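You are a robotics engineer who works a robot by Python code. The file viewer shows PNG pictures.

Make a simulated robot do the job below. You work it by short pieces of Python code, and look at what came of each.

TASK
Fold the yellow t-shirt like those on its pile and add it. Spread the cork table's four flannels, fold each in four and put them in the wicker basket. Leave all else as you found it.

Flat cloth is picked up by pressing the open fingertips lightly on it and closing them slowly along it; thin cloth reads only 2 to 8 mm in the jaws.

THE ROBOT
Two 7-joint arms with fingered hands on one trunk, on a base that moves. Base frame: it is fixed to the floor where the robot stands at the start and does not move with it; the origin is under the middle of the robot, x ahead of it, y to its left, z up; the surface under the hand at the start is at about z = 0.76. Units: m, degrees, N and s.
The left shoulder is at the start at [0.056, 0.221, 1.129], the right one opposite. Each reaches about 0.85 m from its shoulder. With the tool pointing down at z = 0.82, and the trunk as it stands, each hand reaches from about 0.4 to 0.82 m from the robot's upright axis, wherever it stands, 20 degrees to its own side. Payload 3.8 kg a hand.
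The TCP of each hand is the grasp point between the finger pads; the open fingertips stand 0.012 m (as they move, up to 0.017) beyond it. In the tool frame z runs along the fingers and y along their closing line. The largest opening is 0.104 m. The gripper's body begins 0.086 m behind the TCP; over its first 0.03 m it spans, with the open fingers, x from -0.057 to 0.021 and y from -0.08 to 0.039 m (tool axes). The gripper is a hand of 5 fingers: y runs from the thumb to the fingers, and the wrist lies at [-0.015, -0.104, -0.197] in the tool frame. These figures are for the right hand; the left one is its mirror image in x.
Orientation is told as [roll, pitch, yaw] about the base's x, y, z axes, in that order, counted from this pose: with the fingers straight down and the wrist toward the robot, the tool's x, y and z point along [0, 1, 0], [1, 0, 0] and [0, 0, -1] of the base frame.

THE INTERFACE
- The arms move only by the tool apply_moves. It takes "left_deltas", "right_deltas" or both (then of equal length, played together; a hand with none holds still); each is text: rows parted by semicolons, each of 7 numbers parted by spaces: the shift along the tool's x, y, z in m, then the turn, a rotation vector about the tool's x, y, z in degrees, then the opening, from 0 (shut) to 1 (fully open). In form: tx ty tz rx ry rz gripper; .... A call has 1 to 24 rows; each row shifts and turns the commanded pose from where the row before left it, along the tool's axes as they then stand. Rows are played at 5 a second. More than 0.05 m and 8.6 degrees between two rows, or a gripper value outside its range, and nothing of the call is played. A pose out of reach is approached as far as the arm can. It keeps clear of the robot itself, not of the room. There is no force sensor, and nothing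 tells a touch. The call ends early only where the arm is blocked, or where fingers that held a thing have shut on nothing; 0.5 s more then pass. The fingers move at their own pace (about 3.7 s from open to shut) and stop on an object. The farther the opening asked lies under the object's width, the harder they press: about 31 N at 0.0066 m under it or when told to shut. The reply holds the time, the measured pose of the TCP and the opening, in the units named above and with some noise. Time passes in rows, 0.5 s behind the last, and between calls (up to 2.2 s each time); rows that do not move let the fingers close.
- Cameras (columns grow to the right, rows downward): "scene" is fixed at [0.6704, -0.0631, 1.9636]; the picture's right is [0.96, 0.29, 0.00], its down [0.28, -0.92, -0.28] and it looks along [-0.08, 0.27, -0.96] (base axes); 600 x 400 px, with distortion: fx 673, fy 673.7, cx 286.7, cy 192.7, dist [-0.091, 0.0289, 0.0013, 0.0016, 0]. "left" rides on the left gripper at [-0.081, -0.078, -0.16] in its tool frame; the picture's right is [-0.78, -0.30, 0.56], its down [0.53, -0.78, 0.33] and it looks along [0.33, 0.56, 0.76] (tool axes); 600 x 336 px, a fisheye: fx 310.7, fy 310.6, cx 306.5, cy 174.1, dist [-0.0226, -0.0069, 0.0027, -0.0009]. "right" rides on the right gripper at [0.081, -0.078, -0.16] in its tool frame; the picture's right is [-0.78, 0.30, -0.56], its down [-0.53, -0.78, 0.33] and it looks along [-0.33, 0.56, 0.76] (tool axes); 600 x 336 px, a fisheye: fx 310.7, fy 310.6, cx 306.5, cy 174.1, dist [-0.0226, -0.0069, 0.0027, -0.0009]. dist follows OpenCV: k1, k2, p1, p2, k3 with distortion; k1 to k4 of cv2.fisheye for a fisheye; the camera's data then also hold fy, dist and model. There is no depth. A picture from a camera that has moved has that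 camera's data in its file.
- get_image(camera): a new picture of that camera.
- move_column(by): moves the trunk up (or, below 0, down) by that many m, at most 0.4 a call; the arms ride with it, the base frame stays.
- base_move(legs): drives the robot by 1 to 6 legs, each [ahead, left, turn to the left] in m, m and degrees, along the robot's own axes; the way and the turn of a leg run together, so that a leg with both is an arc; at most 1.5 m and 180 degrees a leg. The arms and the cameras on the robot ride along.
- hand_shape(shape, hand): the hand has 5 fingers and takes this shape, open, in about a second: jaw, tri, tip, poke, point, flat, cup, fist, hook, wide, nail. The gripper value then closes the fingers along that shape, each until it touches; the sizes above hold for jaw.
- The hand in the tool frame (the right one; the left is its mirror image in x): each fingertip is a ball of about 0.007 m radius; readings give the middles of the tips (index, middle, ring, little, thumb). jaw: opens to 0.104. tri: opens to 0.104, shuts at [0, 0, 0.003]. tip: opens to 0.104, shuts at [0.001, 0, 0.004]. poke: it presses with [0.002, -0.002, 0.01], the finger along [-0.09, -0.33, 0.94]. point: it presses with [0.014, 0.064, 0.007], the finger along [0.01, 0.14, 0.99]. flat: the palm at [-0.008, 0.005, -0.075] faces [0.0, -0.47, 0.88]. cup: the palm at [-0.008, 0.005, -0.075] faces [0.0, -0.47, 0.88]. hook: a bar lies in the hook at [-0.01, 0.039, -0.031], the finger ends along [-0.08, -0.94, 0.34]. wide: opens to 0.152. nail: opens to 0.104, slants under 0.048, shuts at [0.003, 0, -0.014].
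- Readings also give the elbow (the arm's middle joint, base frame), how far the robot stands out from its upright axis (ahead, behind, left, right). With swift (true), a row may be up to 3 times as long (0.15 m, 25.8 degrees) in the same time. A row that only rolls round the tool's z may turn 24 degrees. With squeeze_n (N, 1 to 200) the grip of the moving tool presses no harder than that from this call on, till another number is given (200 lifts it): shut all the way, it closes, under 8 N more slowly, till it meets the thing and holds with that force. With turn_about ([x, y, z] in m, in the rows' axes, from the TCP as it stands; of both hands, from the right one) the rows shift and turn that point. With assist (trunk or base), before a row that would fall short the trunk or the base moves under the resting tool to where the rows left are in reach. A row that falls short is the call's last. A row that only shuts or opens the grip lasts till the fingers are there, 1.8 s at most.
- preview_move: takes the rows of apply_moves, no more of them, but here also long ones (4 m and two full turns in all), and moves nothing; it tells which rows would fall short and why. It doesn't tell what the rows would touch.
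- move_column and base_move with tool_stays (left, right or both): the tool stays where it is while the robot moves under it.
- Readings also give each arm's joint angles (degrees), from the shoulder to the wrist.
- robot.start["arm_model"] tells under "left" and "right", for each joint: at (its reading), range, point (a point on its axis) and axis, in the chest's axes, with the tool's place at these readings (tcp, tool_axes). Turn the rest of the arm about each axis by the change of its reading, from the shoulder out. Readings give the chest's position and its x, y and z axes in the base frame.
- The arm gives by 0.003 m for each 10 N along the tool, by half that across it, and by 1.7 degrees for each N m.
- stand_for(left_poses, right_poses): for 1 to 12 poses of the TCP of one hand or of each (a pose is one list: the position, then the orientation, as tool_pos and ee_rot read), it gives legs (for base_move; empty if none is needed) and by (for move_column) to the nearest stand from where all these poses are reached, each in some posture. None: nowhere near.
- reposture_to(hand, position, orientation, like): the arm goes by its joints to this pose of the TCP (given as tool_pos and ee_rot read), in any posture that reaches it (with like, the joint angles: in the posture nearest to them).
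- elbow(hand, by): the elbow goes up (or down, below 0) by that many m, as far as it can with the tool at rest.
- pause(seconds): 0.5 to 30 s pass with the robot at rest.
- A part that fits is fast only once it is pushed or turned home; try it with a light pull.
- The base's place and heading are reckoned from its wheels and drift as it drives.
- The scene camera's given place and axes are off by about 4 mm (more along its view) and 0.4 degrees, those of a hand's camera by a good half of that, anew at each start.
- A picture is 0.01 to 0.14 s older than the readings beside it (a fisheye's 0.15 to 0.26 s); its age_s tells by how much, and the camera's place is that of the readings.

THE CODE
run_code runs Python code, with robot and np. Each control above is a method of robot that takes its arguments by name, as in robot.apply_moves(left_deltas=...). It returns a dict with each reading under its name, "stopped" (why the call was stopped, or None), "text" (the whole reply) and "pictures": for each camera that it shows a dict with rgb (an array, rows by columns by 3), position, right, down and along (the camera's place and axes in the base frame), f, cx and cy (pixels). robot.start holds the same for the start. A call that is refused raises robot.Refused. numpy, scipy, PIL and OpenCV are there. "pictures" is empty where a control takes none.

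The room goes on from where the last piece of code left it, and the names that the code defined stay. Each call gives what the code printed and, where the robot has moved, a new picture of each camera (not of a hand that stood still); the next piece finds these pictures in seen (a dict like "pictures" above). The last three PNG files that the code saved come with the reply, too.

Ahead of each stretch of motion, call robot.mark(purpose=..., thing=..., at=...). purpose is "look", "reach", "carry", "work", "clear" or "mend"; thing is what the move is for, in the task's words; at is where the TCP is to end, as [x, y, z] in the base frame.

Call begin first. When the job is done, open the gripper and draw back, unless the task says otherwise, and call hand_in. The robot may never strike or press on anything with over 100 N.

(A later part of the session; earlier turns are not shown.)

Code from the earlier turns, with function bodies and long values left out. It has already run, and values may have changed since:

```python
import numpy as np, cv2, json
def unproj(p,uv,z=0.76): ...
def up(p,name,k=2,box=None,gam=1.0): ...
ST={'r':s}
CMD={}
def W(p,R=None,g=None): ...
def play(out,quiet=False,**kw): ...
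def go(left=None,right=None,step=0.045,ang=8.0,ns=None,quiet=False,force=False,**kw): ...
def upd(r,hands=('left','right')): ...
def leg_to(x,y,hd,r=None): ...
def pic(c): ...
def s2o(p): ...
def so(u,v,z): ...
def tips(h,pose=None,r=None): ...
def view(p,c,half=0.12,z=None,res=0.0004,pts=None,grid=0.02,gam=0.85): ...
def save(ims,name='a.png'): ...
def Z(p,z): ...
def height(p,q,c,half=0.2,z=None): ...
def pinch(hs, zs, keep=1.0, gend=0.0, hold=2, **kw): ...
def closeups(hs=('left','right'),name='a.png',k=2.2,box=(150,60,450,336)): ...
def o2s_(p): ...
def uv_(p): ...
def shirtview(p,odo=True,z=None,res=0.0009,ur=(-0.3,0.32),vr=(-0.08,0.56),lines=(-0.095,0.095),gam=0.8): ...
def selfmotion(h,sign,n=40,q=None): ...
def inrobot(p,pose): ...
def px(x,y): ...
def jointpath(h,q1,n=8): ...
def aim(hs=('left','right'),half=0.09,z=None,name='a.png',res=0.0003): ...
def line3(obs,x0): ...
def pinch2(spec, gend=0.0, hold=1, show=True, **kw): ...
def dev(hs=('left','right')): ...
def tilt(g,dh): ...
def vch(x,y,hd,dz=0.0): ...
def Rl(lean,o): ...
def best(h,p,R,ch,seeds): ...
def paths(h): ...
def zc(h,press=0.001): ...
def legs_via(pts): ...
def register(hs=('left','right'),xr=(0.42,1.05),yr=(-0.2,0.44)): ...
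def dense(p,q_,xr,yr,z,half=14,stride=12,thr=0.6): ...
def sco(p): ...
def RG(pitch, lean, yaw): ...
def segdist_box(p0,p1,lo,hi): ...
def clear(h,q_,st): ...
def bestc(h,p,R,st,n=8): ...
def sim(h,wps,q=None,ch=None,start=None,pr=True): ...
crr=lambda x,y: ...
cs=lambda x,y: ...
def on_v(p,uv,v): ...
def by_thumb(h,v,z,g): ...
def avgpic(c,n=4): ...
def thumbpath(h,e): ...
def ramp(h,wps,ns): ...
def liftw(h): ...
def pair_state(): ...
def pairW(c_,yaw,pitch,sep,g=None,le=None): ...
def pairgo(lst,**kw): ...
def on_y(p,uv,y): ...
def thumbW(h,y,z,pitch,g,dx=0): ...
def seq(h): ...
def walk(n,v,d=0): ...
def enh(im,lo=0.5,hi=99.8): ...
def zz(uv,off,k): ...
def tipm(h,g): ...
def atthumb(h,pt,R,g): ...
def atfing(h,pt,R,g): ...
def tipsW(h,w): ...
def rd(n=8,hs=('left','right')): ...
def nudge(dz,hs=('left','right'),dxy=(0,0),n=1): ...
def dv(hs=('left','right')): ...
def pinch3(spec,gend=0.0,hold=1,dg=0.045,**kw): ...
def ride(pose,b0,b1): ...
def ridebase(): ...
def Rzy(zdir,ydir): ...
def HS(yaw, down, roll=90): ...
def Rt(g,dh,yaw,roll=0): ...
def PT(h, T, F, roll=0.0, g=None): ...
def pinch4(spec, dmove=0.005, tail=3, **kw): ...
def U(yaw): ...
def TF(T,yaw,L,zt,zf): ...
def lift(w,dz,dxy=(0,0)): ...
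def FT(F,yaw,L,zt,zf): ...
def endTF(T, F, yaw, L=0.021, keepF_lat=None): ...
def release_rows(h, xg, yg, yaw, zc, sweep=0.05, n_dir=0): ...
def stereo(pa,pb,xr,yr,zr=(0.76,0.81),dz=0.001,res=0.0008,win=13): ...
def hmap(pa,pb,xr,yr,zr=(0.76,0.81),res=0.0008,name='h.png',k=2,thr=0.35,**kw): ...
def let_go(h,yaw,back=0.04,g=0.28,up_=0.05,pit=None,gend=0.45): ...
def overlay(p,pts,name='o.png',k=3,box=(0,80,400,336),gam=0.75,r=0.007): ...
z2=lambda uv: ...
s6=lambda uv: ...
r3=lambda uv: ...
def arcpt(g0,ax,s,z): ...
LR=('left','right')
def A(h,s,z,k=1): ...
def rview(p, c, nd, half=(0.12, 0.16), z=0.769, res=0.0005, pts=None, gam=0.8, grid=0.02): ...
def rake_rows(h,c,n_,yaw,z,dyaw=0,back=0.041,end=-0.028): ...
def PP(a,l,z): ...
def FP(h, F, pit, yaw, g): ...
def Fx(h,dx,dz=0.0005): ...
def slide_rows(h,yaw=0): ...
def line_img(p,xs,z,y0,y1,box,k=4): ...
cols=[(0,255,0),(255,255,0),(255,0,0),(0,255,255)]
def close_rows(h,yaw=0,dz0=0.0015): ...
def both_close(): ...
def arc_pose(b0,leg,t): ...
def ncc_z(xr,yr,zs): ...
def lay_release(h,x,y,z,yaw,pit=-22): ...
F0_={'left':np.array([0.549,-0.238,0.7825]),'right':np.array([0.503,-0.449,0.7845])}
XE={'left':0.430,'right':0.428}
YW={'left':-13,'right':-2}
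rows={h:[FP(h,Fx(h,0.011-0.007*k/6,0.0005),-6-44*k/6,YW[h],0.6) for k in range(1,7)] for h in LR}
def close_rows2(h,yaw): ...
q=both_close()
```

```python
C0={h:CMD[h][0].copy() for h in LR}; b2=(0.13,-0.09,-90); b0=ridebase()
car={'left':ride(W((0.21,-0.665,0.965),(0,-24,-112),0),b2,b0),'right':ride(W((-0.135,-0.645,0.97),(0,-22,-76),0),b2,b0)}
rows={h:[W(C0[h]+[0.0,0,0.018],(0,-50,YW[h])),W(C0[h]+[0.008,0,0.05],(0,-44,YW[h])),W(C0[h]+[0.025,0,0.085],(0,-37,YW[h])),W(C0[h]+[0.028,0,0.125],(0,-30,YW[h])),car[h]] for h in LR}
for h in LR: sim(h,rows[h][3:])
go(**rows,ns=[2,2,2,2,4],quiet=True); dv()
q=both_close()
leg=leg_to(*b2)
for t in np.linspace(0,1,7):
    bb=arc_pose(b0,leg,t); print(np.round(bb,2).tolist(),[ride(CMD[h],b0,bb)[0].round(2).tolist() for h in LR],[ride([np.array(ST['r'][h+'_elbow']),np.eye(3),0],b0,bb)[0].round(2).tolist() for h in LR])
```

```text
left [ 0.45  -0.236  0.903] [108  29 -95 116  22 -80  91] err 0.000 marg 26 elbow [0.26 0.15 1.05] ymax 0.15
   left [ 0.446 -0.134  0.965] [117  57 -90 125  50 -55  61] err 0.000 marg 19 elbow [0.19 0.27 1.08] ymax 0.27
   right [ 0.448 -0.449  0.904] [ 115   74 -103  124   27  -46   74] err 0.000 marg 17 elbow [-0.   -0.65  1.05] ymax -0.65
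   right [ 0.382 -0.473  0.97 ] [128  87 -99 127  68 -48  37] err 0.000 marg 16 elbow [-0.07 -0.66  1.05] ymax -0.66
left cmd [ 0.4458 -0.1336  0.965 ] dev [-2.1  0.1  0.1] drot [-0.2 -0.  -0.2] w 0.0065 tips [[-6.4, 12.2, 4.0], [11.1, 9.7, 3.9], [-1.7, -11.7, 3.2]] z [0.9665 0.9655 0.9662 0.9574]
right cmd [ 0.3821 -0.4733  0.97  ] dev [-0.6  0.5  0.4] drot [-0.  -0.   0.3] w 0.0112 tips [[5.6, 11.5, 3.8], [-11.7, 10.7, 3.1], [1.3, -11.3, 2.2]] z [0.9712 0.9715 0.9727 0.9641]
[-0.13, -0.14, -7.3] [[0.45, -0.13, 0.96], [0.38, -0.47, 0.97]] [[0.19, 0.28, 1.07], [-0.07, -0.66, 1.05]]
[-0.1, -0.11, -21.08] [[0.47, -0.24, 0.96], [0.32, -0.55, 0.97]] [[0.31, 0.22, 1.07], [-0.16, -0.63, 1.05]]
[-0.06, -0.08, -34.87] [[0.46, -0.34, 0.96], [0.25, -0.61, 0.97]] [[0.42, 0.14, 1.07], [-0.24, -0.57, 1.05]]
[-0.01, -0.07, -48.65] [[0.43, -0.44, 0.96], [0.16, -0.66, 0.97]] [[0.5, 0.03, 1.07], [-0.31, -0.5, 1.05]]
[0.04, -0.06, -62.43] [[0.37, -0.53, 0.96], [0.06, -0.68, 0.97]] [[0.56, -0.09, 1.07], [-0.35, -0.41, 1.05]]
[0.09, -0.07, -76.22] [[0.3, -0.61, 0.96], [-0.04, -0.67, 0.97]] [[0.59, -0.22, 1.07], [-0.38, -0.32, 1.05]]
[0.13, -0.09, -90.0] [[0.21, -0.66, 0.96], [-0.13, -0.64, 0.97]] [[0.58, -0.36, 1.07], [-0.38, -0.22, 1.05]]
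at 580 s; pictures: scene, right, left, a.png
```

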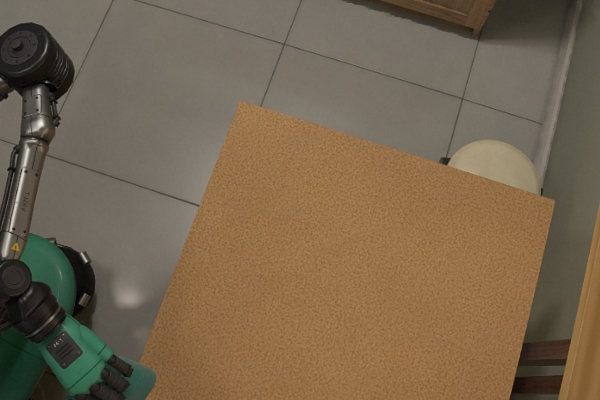

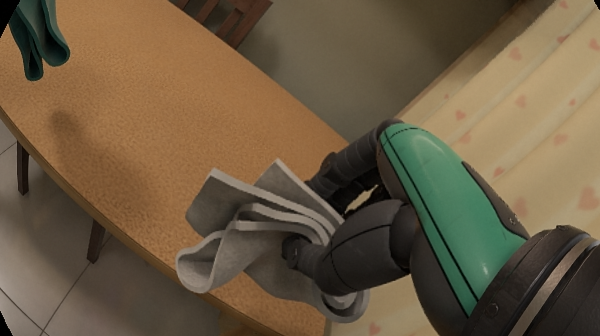

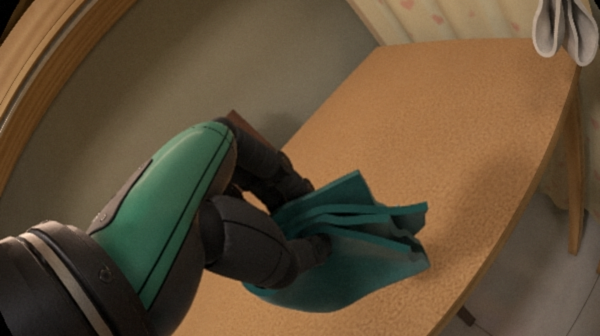

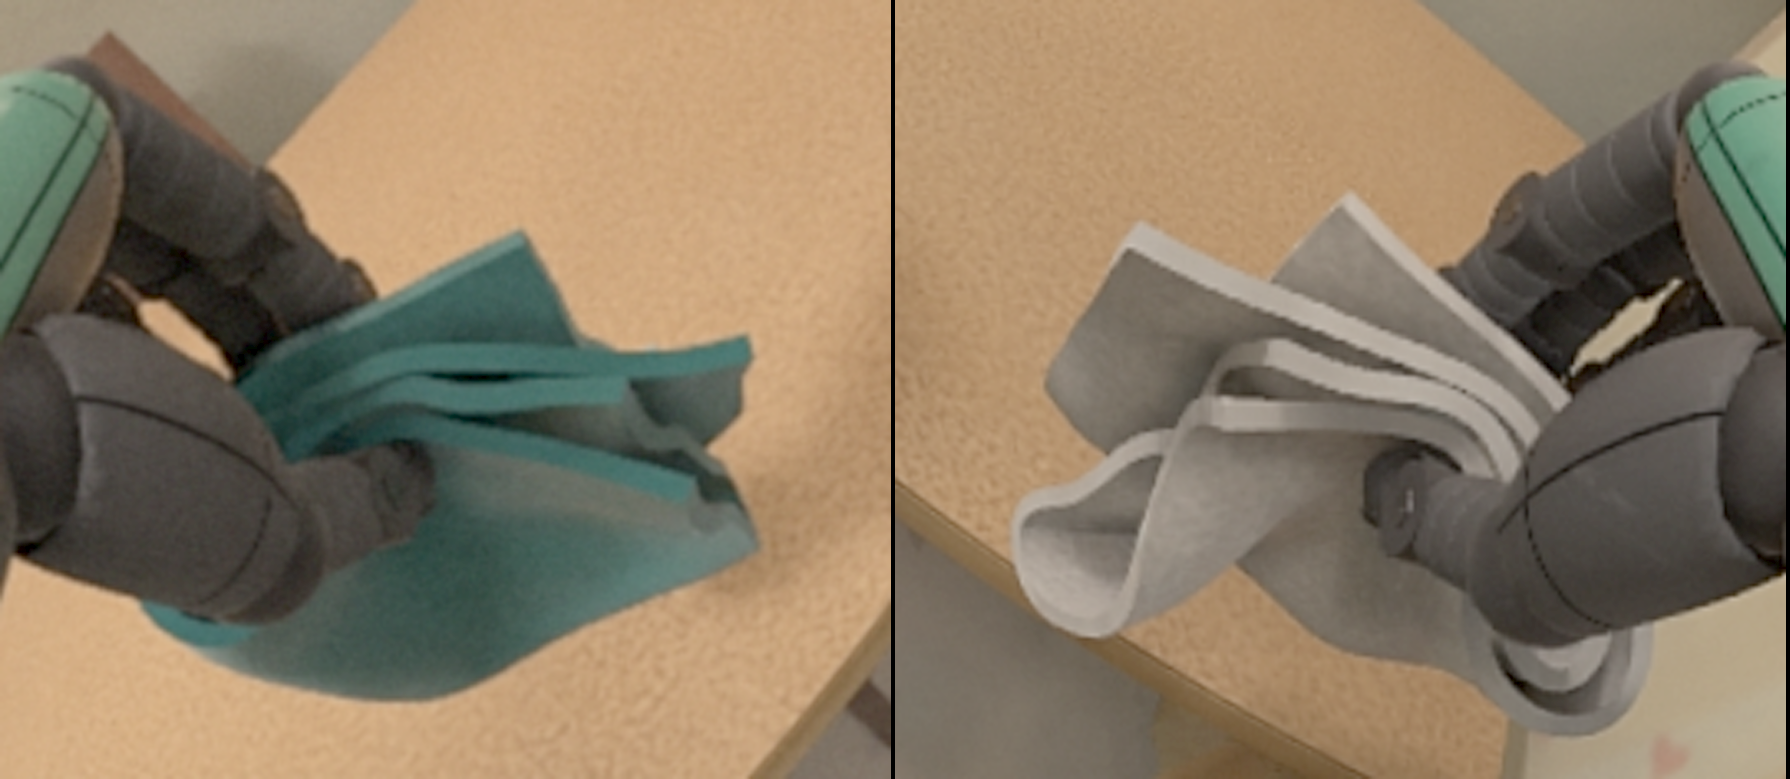

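```python
robot.mark(purpose='carry',thing='teal and white flannels',at=[0.21,-0.665,0.965])
r=upd(robot.base_move(legs=[leg]))
print(r['text'])
```

```text
t 584.2 stopped: None | base [0.1265, -0.0858, -89.3] trunk [-0.133, 0.324]
  left [0.2118, -0.6601, 0.9649] [-0.1, -24.1, -111.2] w 0.0065 q [114.9, 57.3, -88.5, 125.3, 49.2, -55.9, 61.2]
  right [-0.1324, -0.6447, 0.9703] [0.1, -21.9, -75.7] w 0.0105 q [127.0, 87.1, -97.9, 127.5, 67.6, -48.6, 37.0]
t: 584.2
left_tool_pos: [0.2118, -0.6601, 0.9649]
left_ee_rot: [-0.1, -24.1, -111.2]
left_width: 0.0065
left_shape: jaw
left_fingertips: [[-0.0064, 0.0122, 0.004], [0.0111, 0.0097, 0.0039], [0.0267, 0.0026, 0.0004], [0.0436, 0.0068, -0.012], [-0.0035, -0.0115, 0.003]]
left_joint angles: [114.9, 57.3, -88.5, 125.3, 49.2, -55.9, 61.2]
left_elbow: [0.581, -0.351, 1.0721]
right_tool_pos: [-0.1324, -0.6447, 0.9703]
right_ee_rot: [0.1, -21.9, -75.7]
right_width: 0.0105
right_shape: jaw
right_fingertips: [[0.0061, 0.0104, 0.0035], [-0.011, 0.0122, 0.0031], [-0.0278, 0.0066, 0.0008], [-0.0438, 0.0088, -0.012], [-0.0022, -0.0116, 0.0019]]
right_joint angles: [127.0, 87.1, -97.9, 127.5, 67.6, -48.6, 37.0]
right_elbow: [-0.382, -0.222, 1.0541]
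trunk travel left (down, up): [-0.133, 0.324]
robot x, y, heading: [0.1265, -0.0858, -89.3]
stands out: [0.61, 0.33, 0.51, 0.58]
chest position: [0.1286, -0.1375, 1.0521]
chest axes: [[0.0087, -0.9626, -0.2707], [1.0, 0.0092, -0.0003], [0.0027, -0.2707, 0.9627]]
cut short: leg 1
at 584 s; pictures: scene, right, left
```

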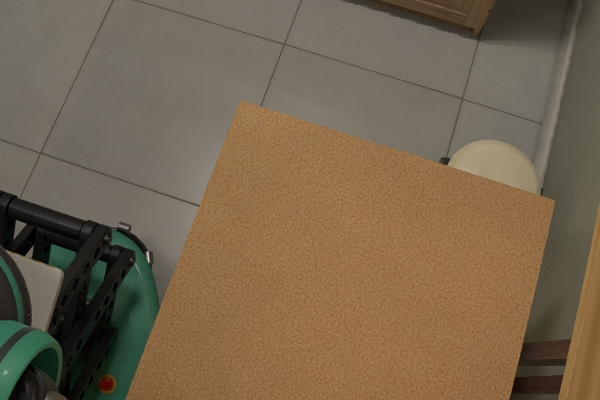

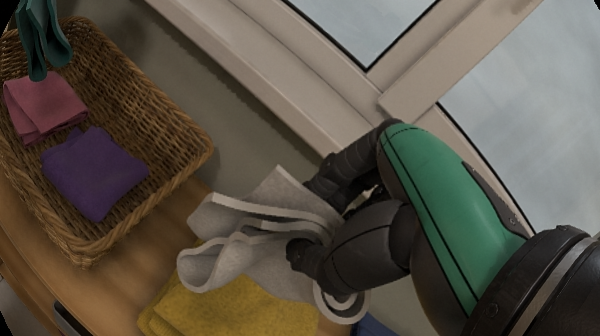

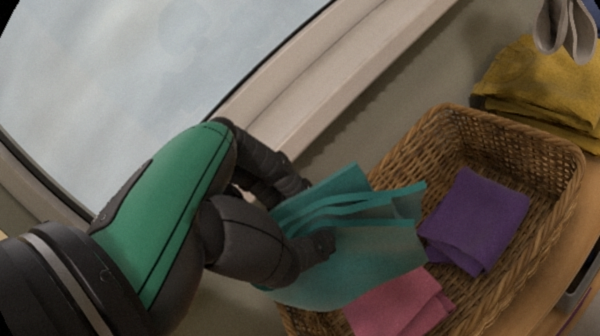

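```python
print({k:v for k,v in r.items() if k not in('pictures','text')}.keys())
pl=avgpic('left'); pr=avgpic('right')
a=view(pl,(0.16,-0.71),half=0.2,z=0.75,res=0.0007); b=view(pr,(0.16,-0.71),half=0.2,z=0.75,res=0.0007)
save([a,b],'a.png')
up(pl,'b.png',2,gam=0.75); up(pr,'c.png',2,gam=0.75)
```

```text
dict_keys(['stopped', 't', 'left_tool_pos', 'left_ee_rot', 'left_width', 'left_shape', 'left_fingertips', 'left_joint angles', 'left_elbow', 'right_tool_pos', 'right_ee_rot', 'right_width', 'right_shape', 'right_fingertips', 'right_joint angles', 'right_elbow', 'trunk travel left (down, up)', 'robot x, y, heading', 'stands out', 'chest position', 'chest axes', 'cut short'])
at 585 s; pictures: a.png, b.png, c.png
```

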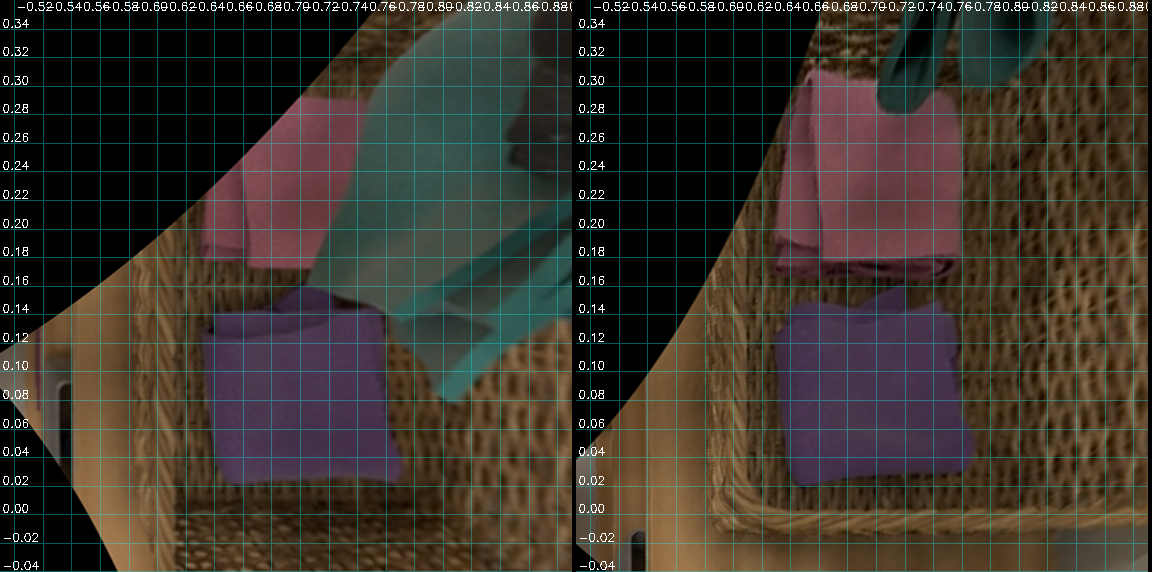

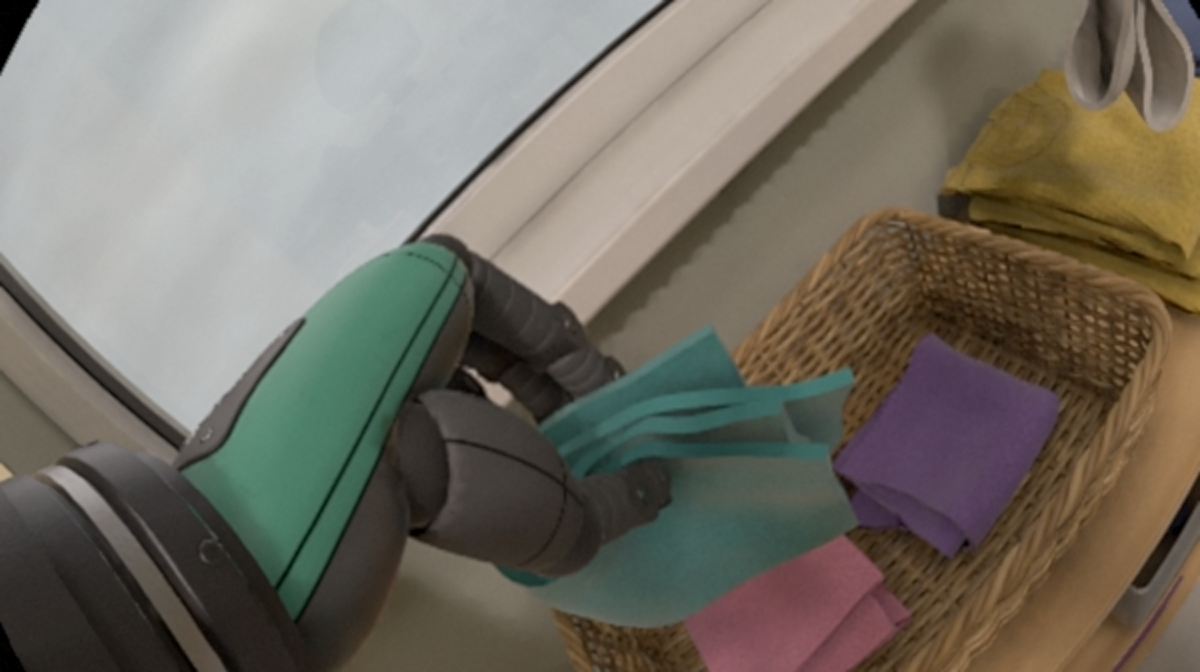

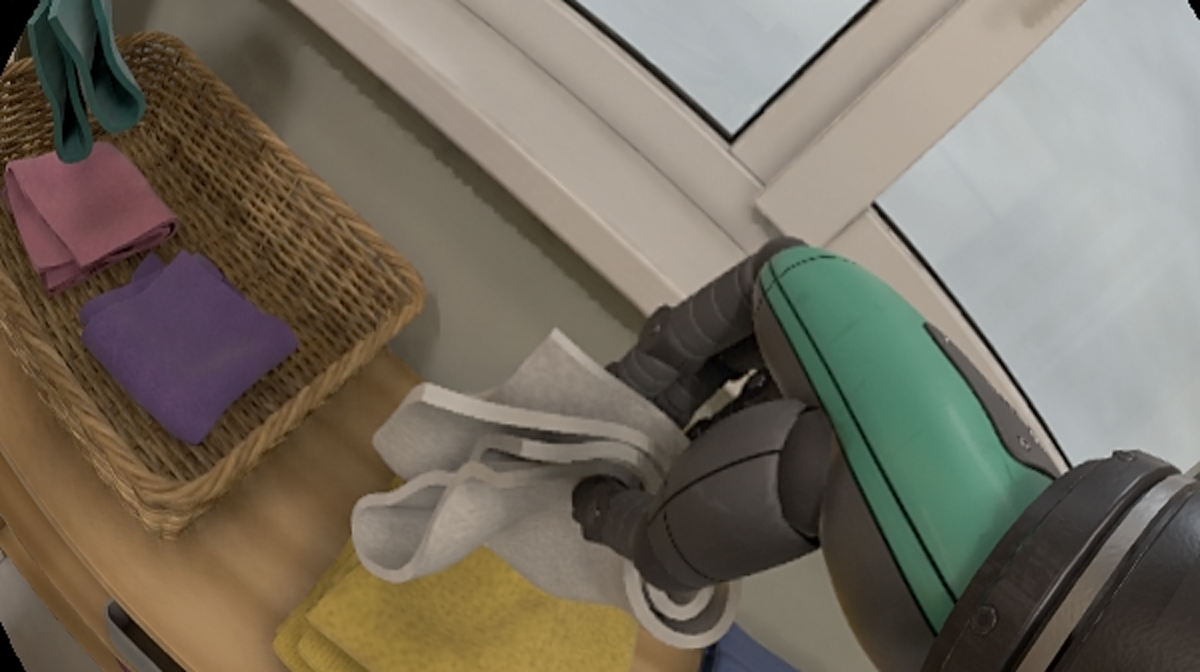

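```python
YB=-0.703
robot.mark(purpose='carry',thing='teal flannel',at=[0.055,YB,0.89])
wl=[W((0.13,-0.69,0.965),RG(-24,0,-148)),W((0.062,YB,0.945),RG(-24,0,-179.5)),W((0.055,YB,0.89),RG(-24,0,-179.5))]
sim('left',wl)
r=go(left=wl,ns=[0,0,3])
pl=avgpic('left'); pr=avgpic('right')
up(pl,'b.png',2,gam=0.75); up(pr,'c.png',3,box=(0,0,330,336),gam=0.7)
```

```text
left [ 0.13  -0.69   0.965] [112  45 -88 100 100 -35  -5] err 0.000 marg 22 elbow [ 0.54 -0.4   1.07] ymax -0.36
   left [ 0.062 -0.703  0.945] [101  21 -75  65 128 -61 -57] err 0.000 marg 35 elbow [ 0.43 -0.46  1.03] ymax -0.41
   left [ 0.055 -0.703  0.89 ] [ 96  20 -76  65 127 -57 -61] err 0.000 marg 36 elbow [ 0.43 -0.45  1.  ] ymax -0.45
t 588.0 stopped: None | base [0.1264, -0.0858, -89.2] trunk [-0.133, 0.324]
  left [0.0538, -0.7033, 0.8909] [-0.2, -23.9, -179.4] w 0.0061 q [95.0, 19.7, -73.5, 64.1, 124.9, -58.6, -59.8]
  right [-0.1324, -0.6445, 0.9705] [0.1, -21.9, -75.6] w 0.0105 q [127.0, 87.1, -97.9, 127.5, 67.6, -48.6, 37.0]
at 588 s; pictures: scene, left, b.png, c.png
```

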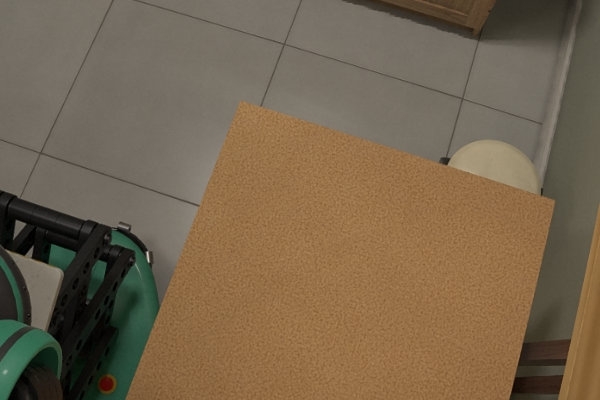

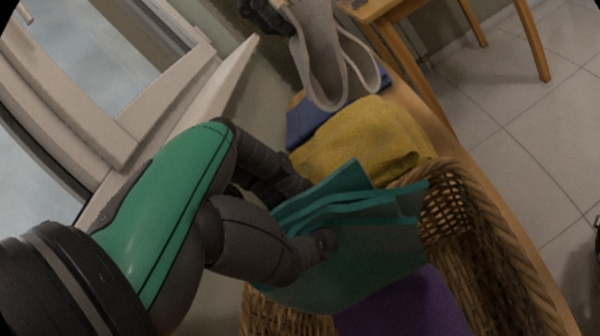

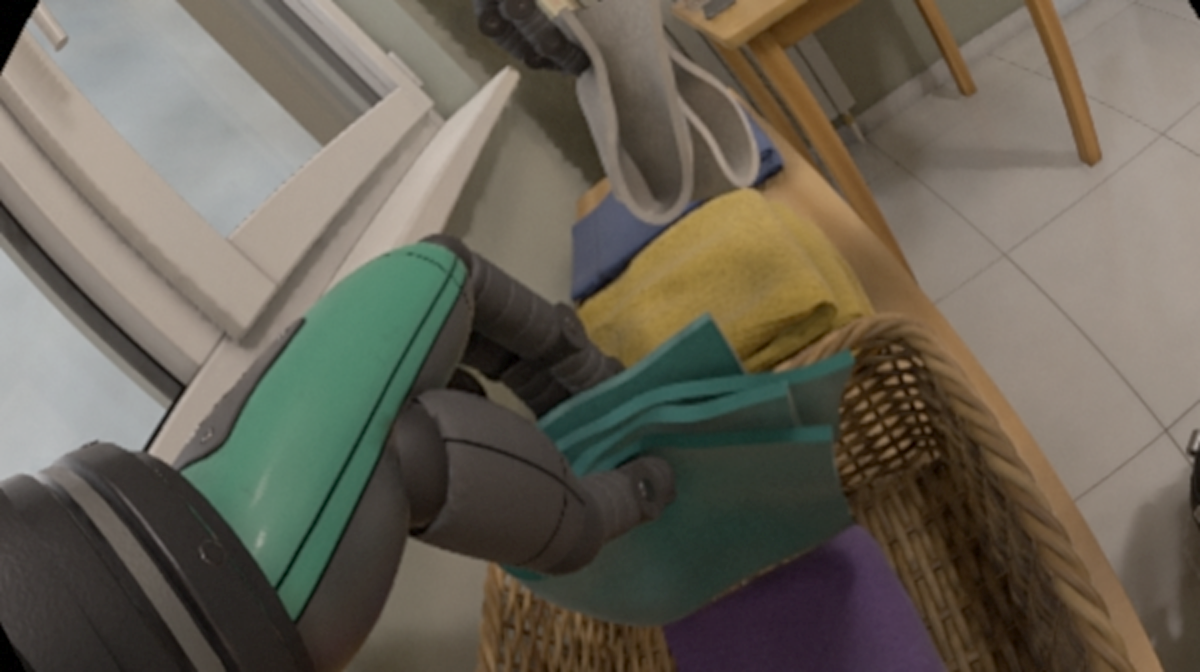

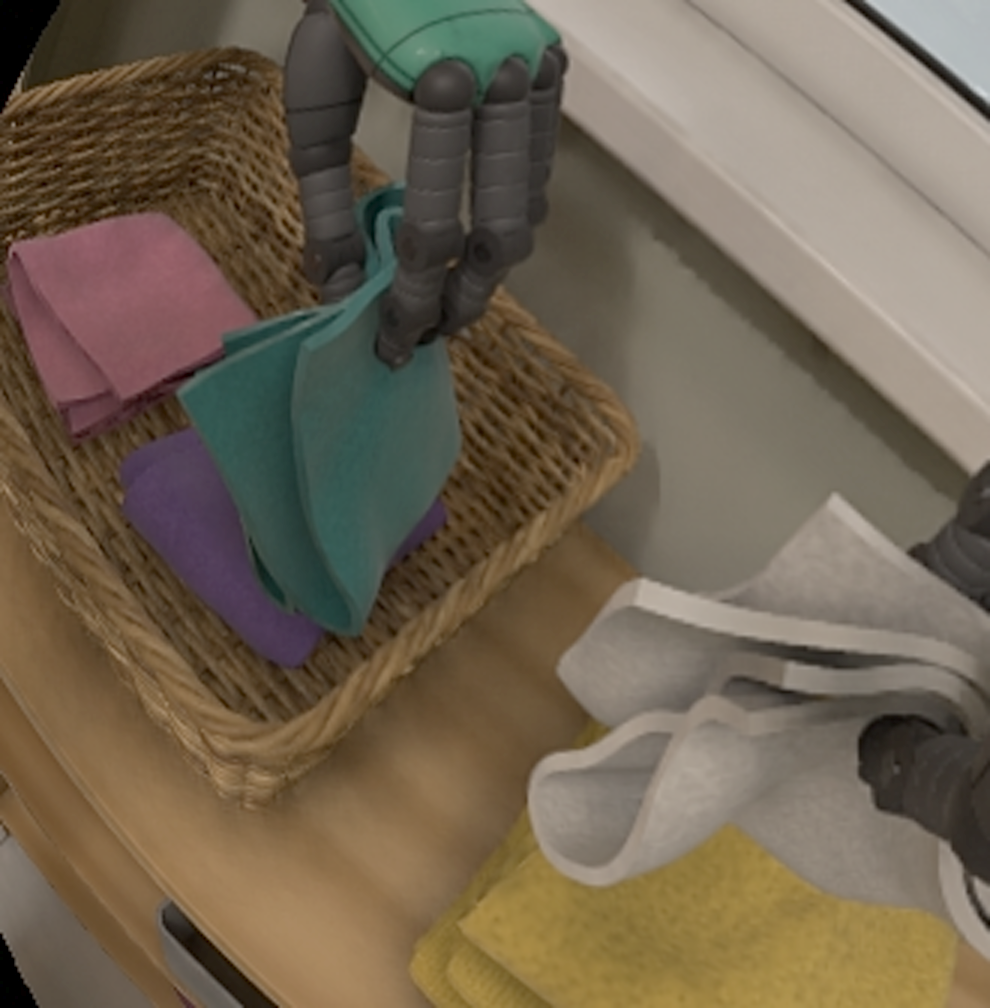

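```python
for nm,uv in dict(farTubeNear=(348,634),nearTube=(285,605),farTubeFar=(460,450),topcorner=(183,388),top2=(300,347),purplecorner=(297,665),purpleC2=(445,520)).items():
    print(nm,[unproj(pr,np.array([uv])/3.-1/3,z)[0].round(3).tolist() for z in (0.76,0.78,0.79,0.80,0.89)])
print(tipsW('left',CMD['left']).round(3))
print(pr['position'])
```

```text
farTubeNear [[0.013, -0.69, 0.76], [0.007, -0.679, 0.78], [0.004, -0.673, 0.79], [0.001, -0.667, 0.8], [-0.026, -0.614, 0.89]]
nearTube [[0.04, -0.677, 0.76], [0.032, -0.666, 0.78], [0.028, -0.661, 0.79], [0.025, -0.655, 0.8], [-0.01, -0.606, 0.89]]
farTubeFar [[0.053, -0.811, 0.76], [0.044, -0.792, 0.78], [0.04, -0.783, 0.79], [0.036, -0.773, 0.8], [-0.002, -0.687, 0.89]]
topcorner [[0.16, -0.708, 0.76], [0.145, -0.695, 0.78], [0.137, -0.689, 0.79], [0.13, -0.683, 0.8], [0.062, -0.625, 0.89]]
top2 [[0.151, -0.78, 0.76], [0.136, -0.763, 0.78], [0.129, -0.754, 0.79], [0.122, -0.746, 0.8], [0.057, -0.668, 0.89]]
purplecorner [[0.017, -0.662, 0.76], [0.011, -0.652, 0.78], [0.007, -0.647, 0.79], [0.004, -0.642, 0.8], [-0.024, -0.597, 0.89]]
purpleC2 [[0.027, -0.772, 0.76], [0.02, -0.755, 0.78], [0.017, -0.747, 0.79], [0.013, -0.739, 0.8], [-0.018, -0.664, 0.89]]
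[[ 0.046 -0.697  0.889]
 [ 0.047 -0.714  0.889]
 [ 0.048 -0.731  0.893]
 [ 0.053 -0.746  0.904]
 [ 0.061 -0.703  0.884]]
[-0.08681771 -0.4969208   1.08960334]
at 588 s; pictures: none, as the robot has not moved
```

```python
YB=-0.699
robot.mark(purpose='carry',thing='teal flannel',at=[0.115,YB,0.794])
Rl=RG(-24,0,-179.5)
wl=[W((0.062,YB,0.866),Rl),W((0.069,YB,0.852),Rl),W((0.085,YB,0.840),Rl),W((0.101,YB,0.826),RG(-23,0,-179.5)),W((0.111,YB,0.809),RG(-22,0,-179.5)),W((0.115,YB,0.794),RG(-22,0,-179.5))]
r=go(left=wl,ns=[2,1,1,1,1,1])
pl=avgpic('left'); pr=avgpic('right')
up(pl,'b.png',2,gam=0.75); up(pr,'c.png',4,box=(0,40,250,290),gam=0.7)
```

```text
t 590.0 stopped: None | base [0.1264, -0.0857, -89.2] trunk [-0.133, 0.324]
  left [0.1143, -0.6988, 0.7948] [-0.1, -21.9, -179.4] w 0.0061 q [86.5, 26.8, -75.2, 66.1, 125.7, -57.8, -70.0]
  right [-0.1323, -0.6445, 0.9704] [0.1, -21.9, -75.6] w 0.0105 q [127.1, 87.1, -97.8, 127.5, 67.7, -48.7, 36.9]
at 590 s; pictures: scene, left, b.png, c.png
```

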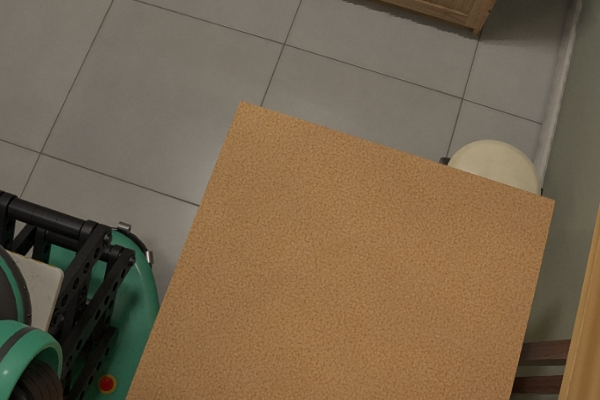

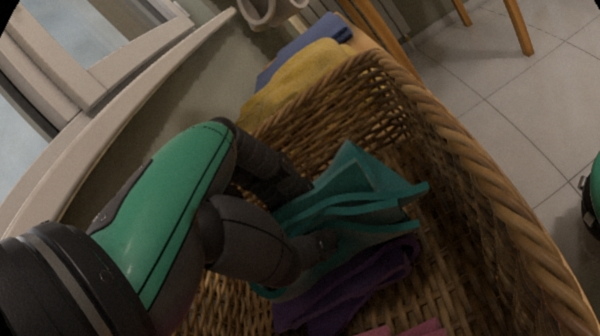

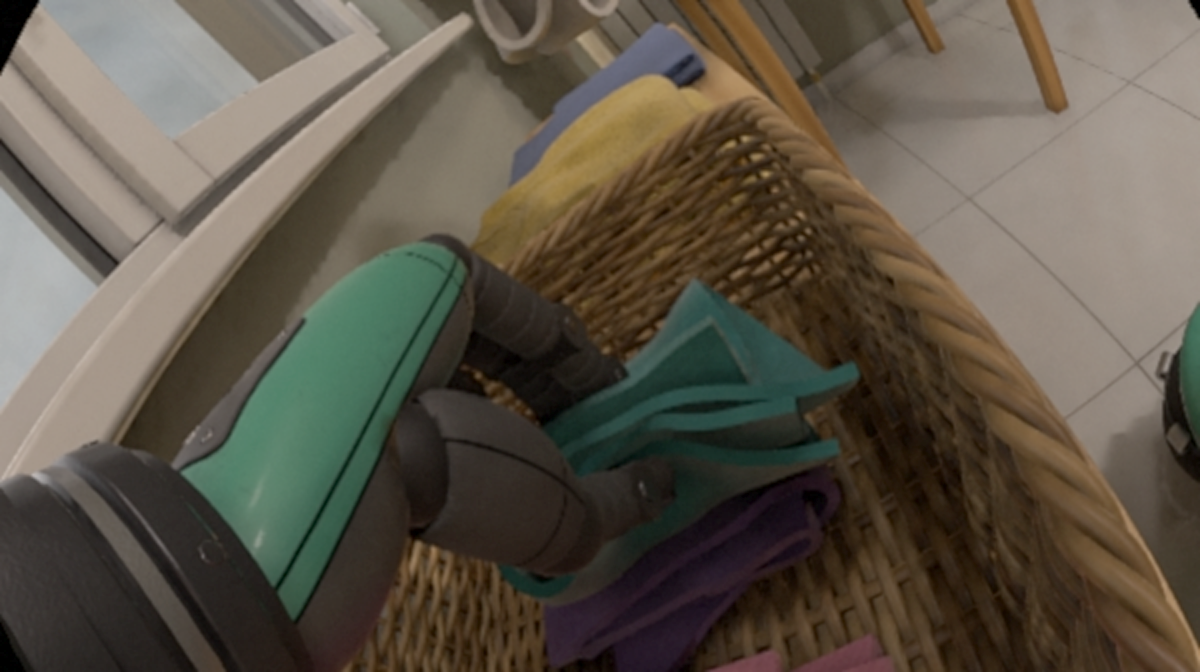

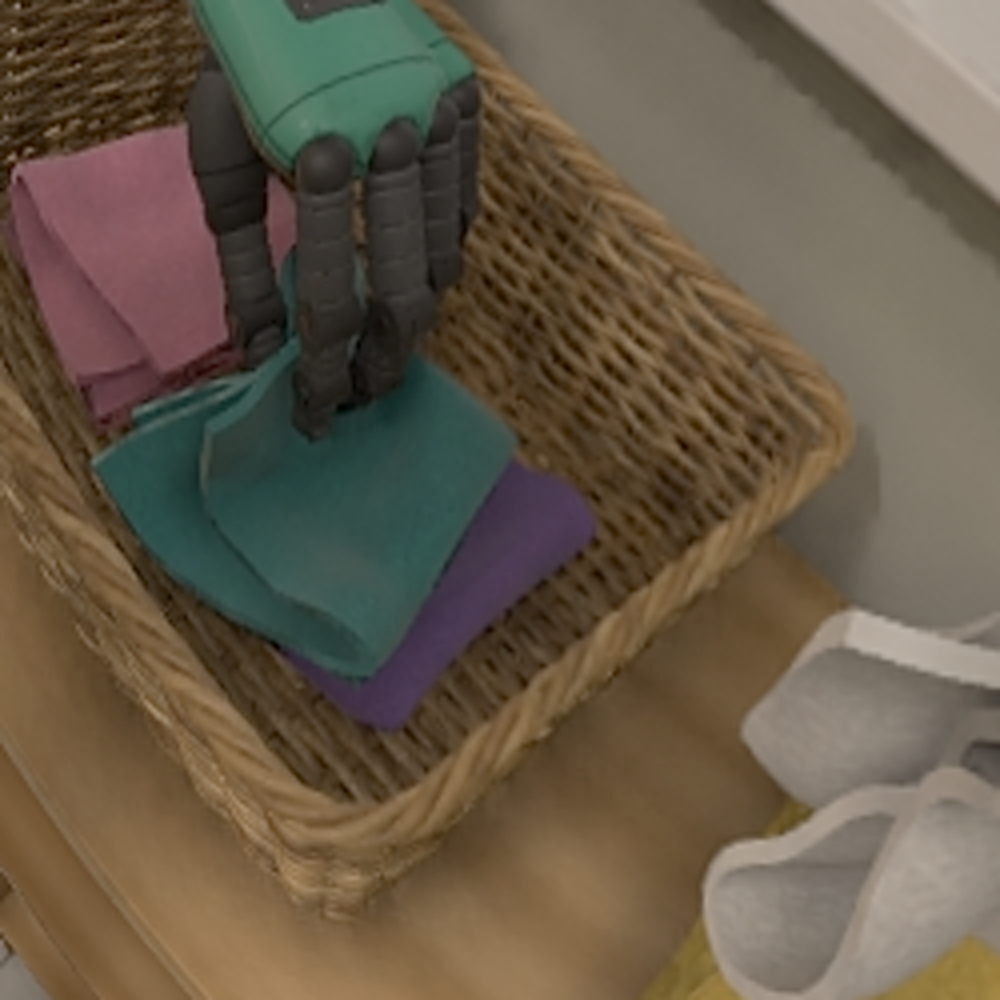

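```python
robot.mark(purpose='clear',thing='teal flannel',at=[0.17,-0.69,0.90])
wl=lay_release('left',0.115,YB,0.794,-179.5)[1:]
for w in wl: print(w[0].round(3),w[2],tipsW('left',w)[[0,4]].round(3).tolist())
wl+= [W((0.152,YB,0.85),RG(-12,0,-179.5),0.7),W((0.17,-0.69,0.90),RG(-16,0,-170),0.7)]
r=go(left=wl,ns=[2,4,4,2,2])
pl=avgpic('left'); pr=avgpic('right')
a=view(pl,(0.12,-0.70),half=0.15,z=0.77,res=0.0005); b=view(pr,(0.12,-0.70),half=0.15,z=0.77,res=0.0005)
save([a,b],'a.png')
up(pl,'b.png',2,gam=0.75); up(pr,'c.png',4,box=(0,40,250,290),gam=0.7)
```

```text
[ 0.121 -0.699  0.794] 0.2 [[0.102, -0.693, 0.797], [0.136, -0.699, 0.785]]
[ 0.135 -0.699  0.795] 0.45 [[0.104, -0.693, 0.799], [0.165, -0.699, 0.785]]
[ 0.15  -0.699  0.798] 0.7 [[0.106, -0.693, 0.801], [0.193, -0.698, 0.788]]
t 593.3 stopped: None | base [0.1264, -0.0858, -89.2] trunk [-0.133, 0.324]
  left [0.1694, -0.6908, 0.901] [0.0, -15.9, -170.1] w 0.0717 q [98.8, 39.5, -76.6, 82.2, 119.8, -58.2, -47.3]
  right [-0.1327, -0.6448, 0.9701] [0.1, -21.9, -75.6] w 0.0105 q [127.0, 87.1, -97.9, 127.5, 67.6, -48.6, 37.0]
at 593 s; pictures: scene, left, a.png, b.png, c.png
```

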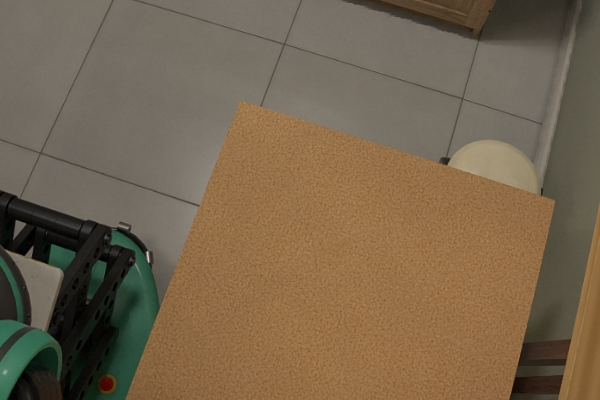

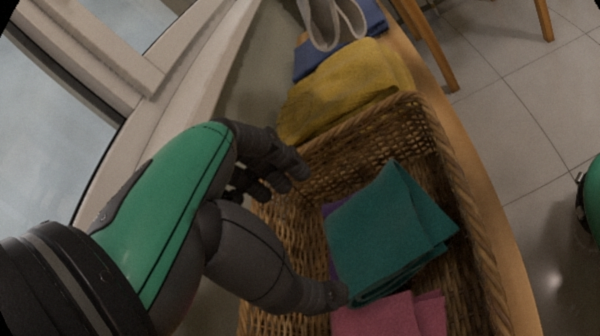

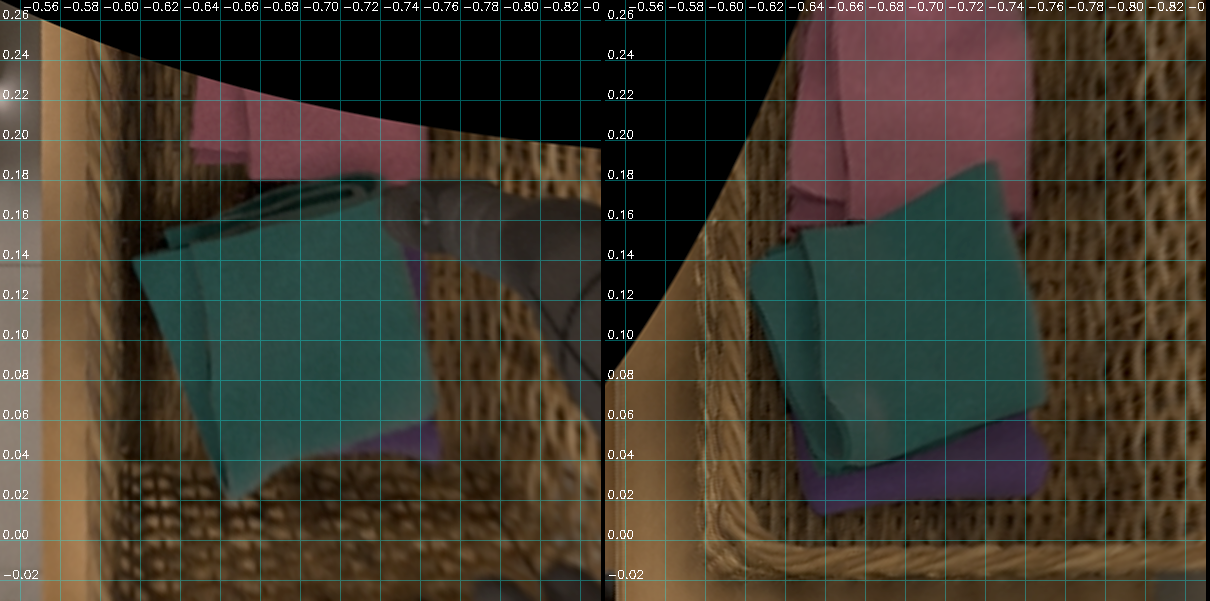

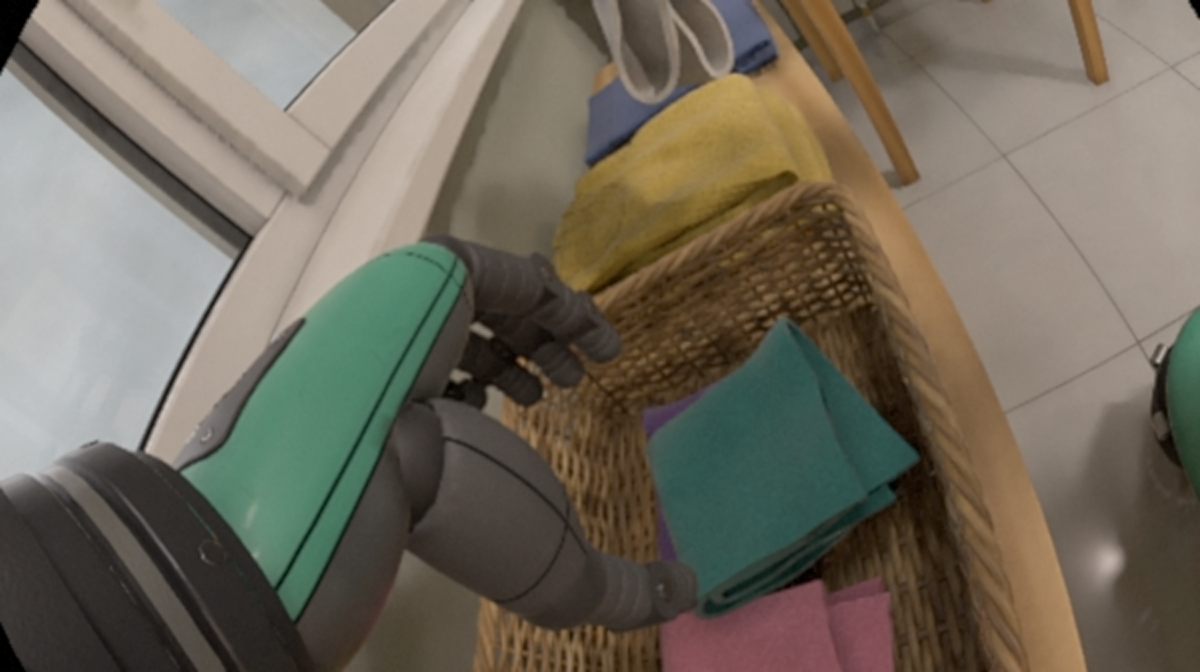

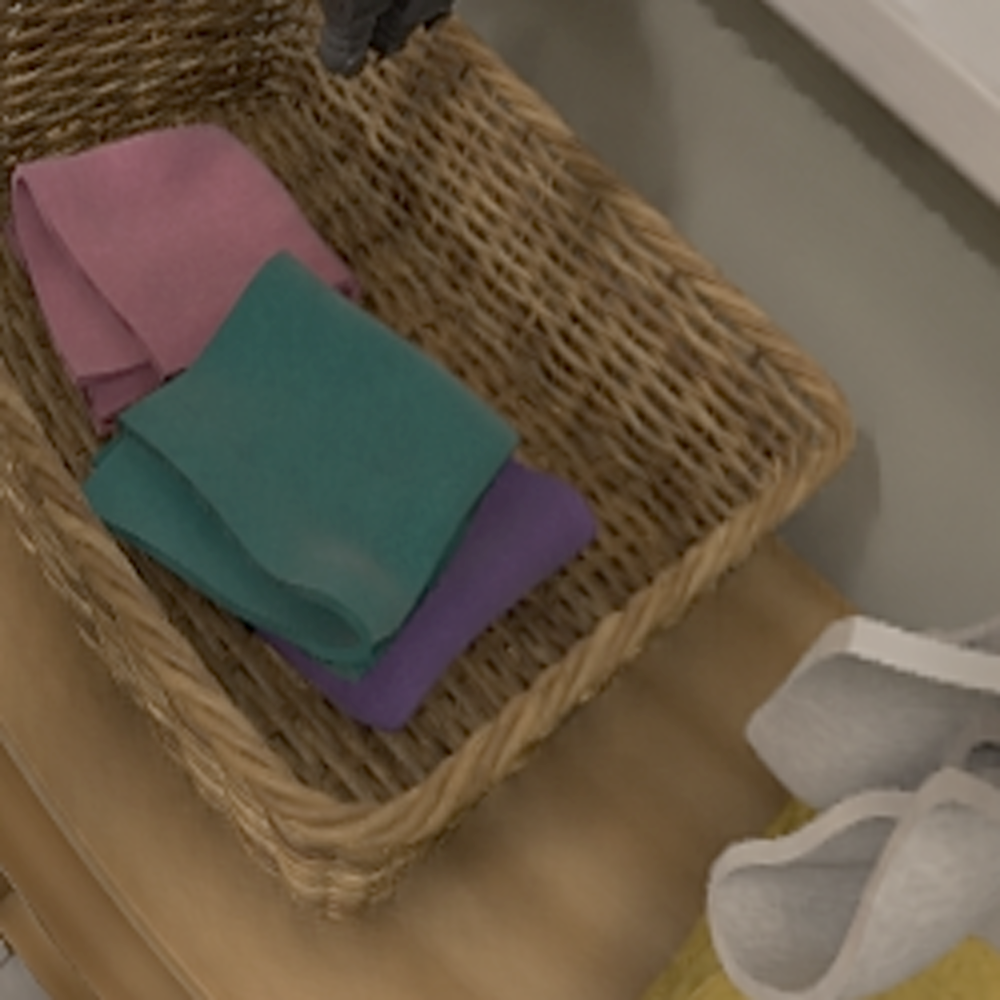

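```python
YB=-0.699
robot.mark(purpose='carry',thing='white flannel',at=[0.268,YB,0.90])
wl=[W((0.31,-0.62,0.95),RG(-20,0,-150),0.7),W((0.44,-0.545,0.96),RG(-22,0,-138),0.7),None,None]
wr=[W((-0.05,-0.66,0.972),RG(-22,0,-50)),W((0.12,-0.695,0.965),RG(-22,0,-18)),W((0.255,YB,0.95),RG(-22,0,0)),W((0.268,YB,0.90),RG(-22,0,0))]
sim('left',wl[:2]); sim('right',wr)
r=go(left=wl,right=wr,ns=[0,0,4,3])
pl=avgpic('left'); pr=avgpic('right')
up(pl,'b.png',2,gam=0.75); up(pr,'c.png',2,gam=0.7)
```

```text
left [ 0.31 -0.62  0.95] [ 99  75 -73 112 119 -49 -32] err 0.000 marg 32 elbow [ 0.63 -0.27  1.04] ymax -0.27
   left [ 0.44  -0.545  0.96 ] [ 99 105 -73 121 134 -49 -44] err 0.000 marg 22 elbow [ 0.64 -0.12  1.06] ymax -0.12
   right [-0.05  -0.66   0.972] [125  75 -98 117  96 -38   3] err 0.000 marg 18 elbow [-0.37 -0.28  1.07] ymax -0.23
   right [ 0.12  -0.695  0.965] [113  42 -89  89 127 -44 -37] err 0.000 marg 32 elbow [-0.27 -0.41  1.07] ymax -0.31
   right [ 0.255 -0.699  0.95 ] [108  14 -84  60 133 -56 -55] err 0.000 marg 30 elbow [-0.13 -0.47  1.06] ymax -0.43
   right [ 0.268 -0.699  0.9  ] [103  12 -85  59 133 -53 -58] err 0.000 marg 31 elbow [-0.12 -0.47  1.03] ymax -0.47
t 597.2 stopped: None | base [0.1264, -0.0858, -89.2] trunk [-0.133, 0.324]
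  left [0.4391, -0.5451, 0.9608] [0.1, -22.2, -138.1] w 0.0717 q [99.6, 105.2, -73.8, 121.3, 133.4, -49.3, -43.6]
  right [0.2673, -0.698, 0.8999] [-0.1, -22.2, 0.0] w 0.0109 q [102.2, 12.7, -83.5, 59.7, 131.0, -53.0, -58.0]
at 597 s; pictures: scene, right, left, b.png, c.png
```

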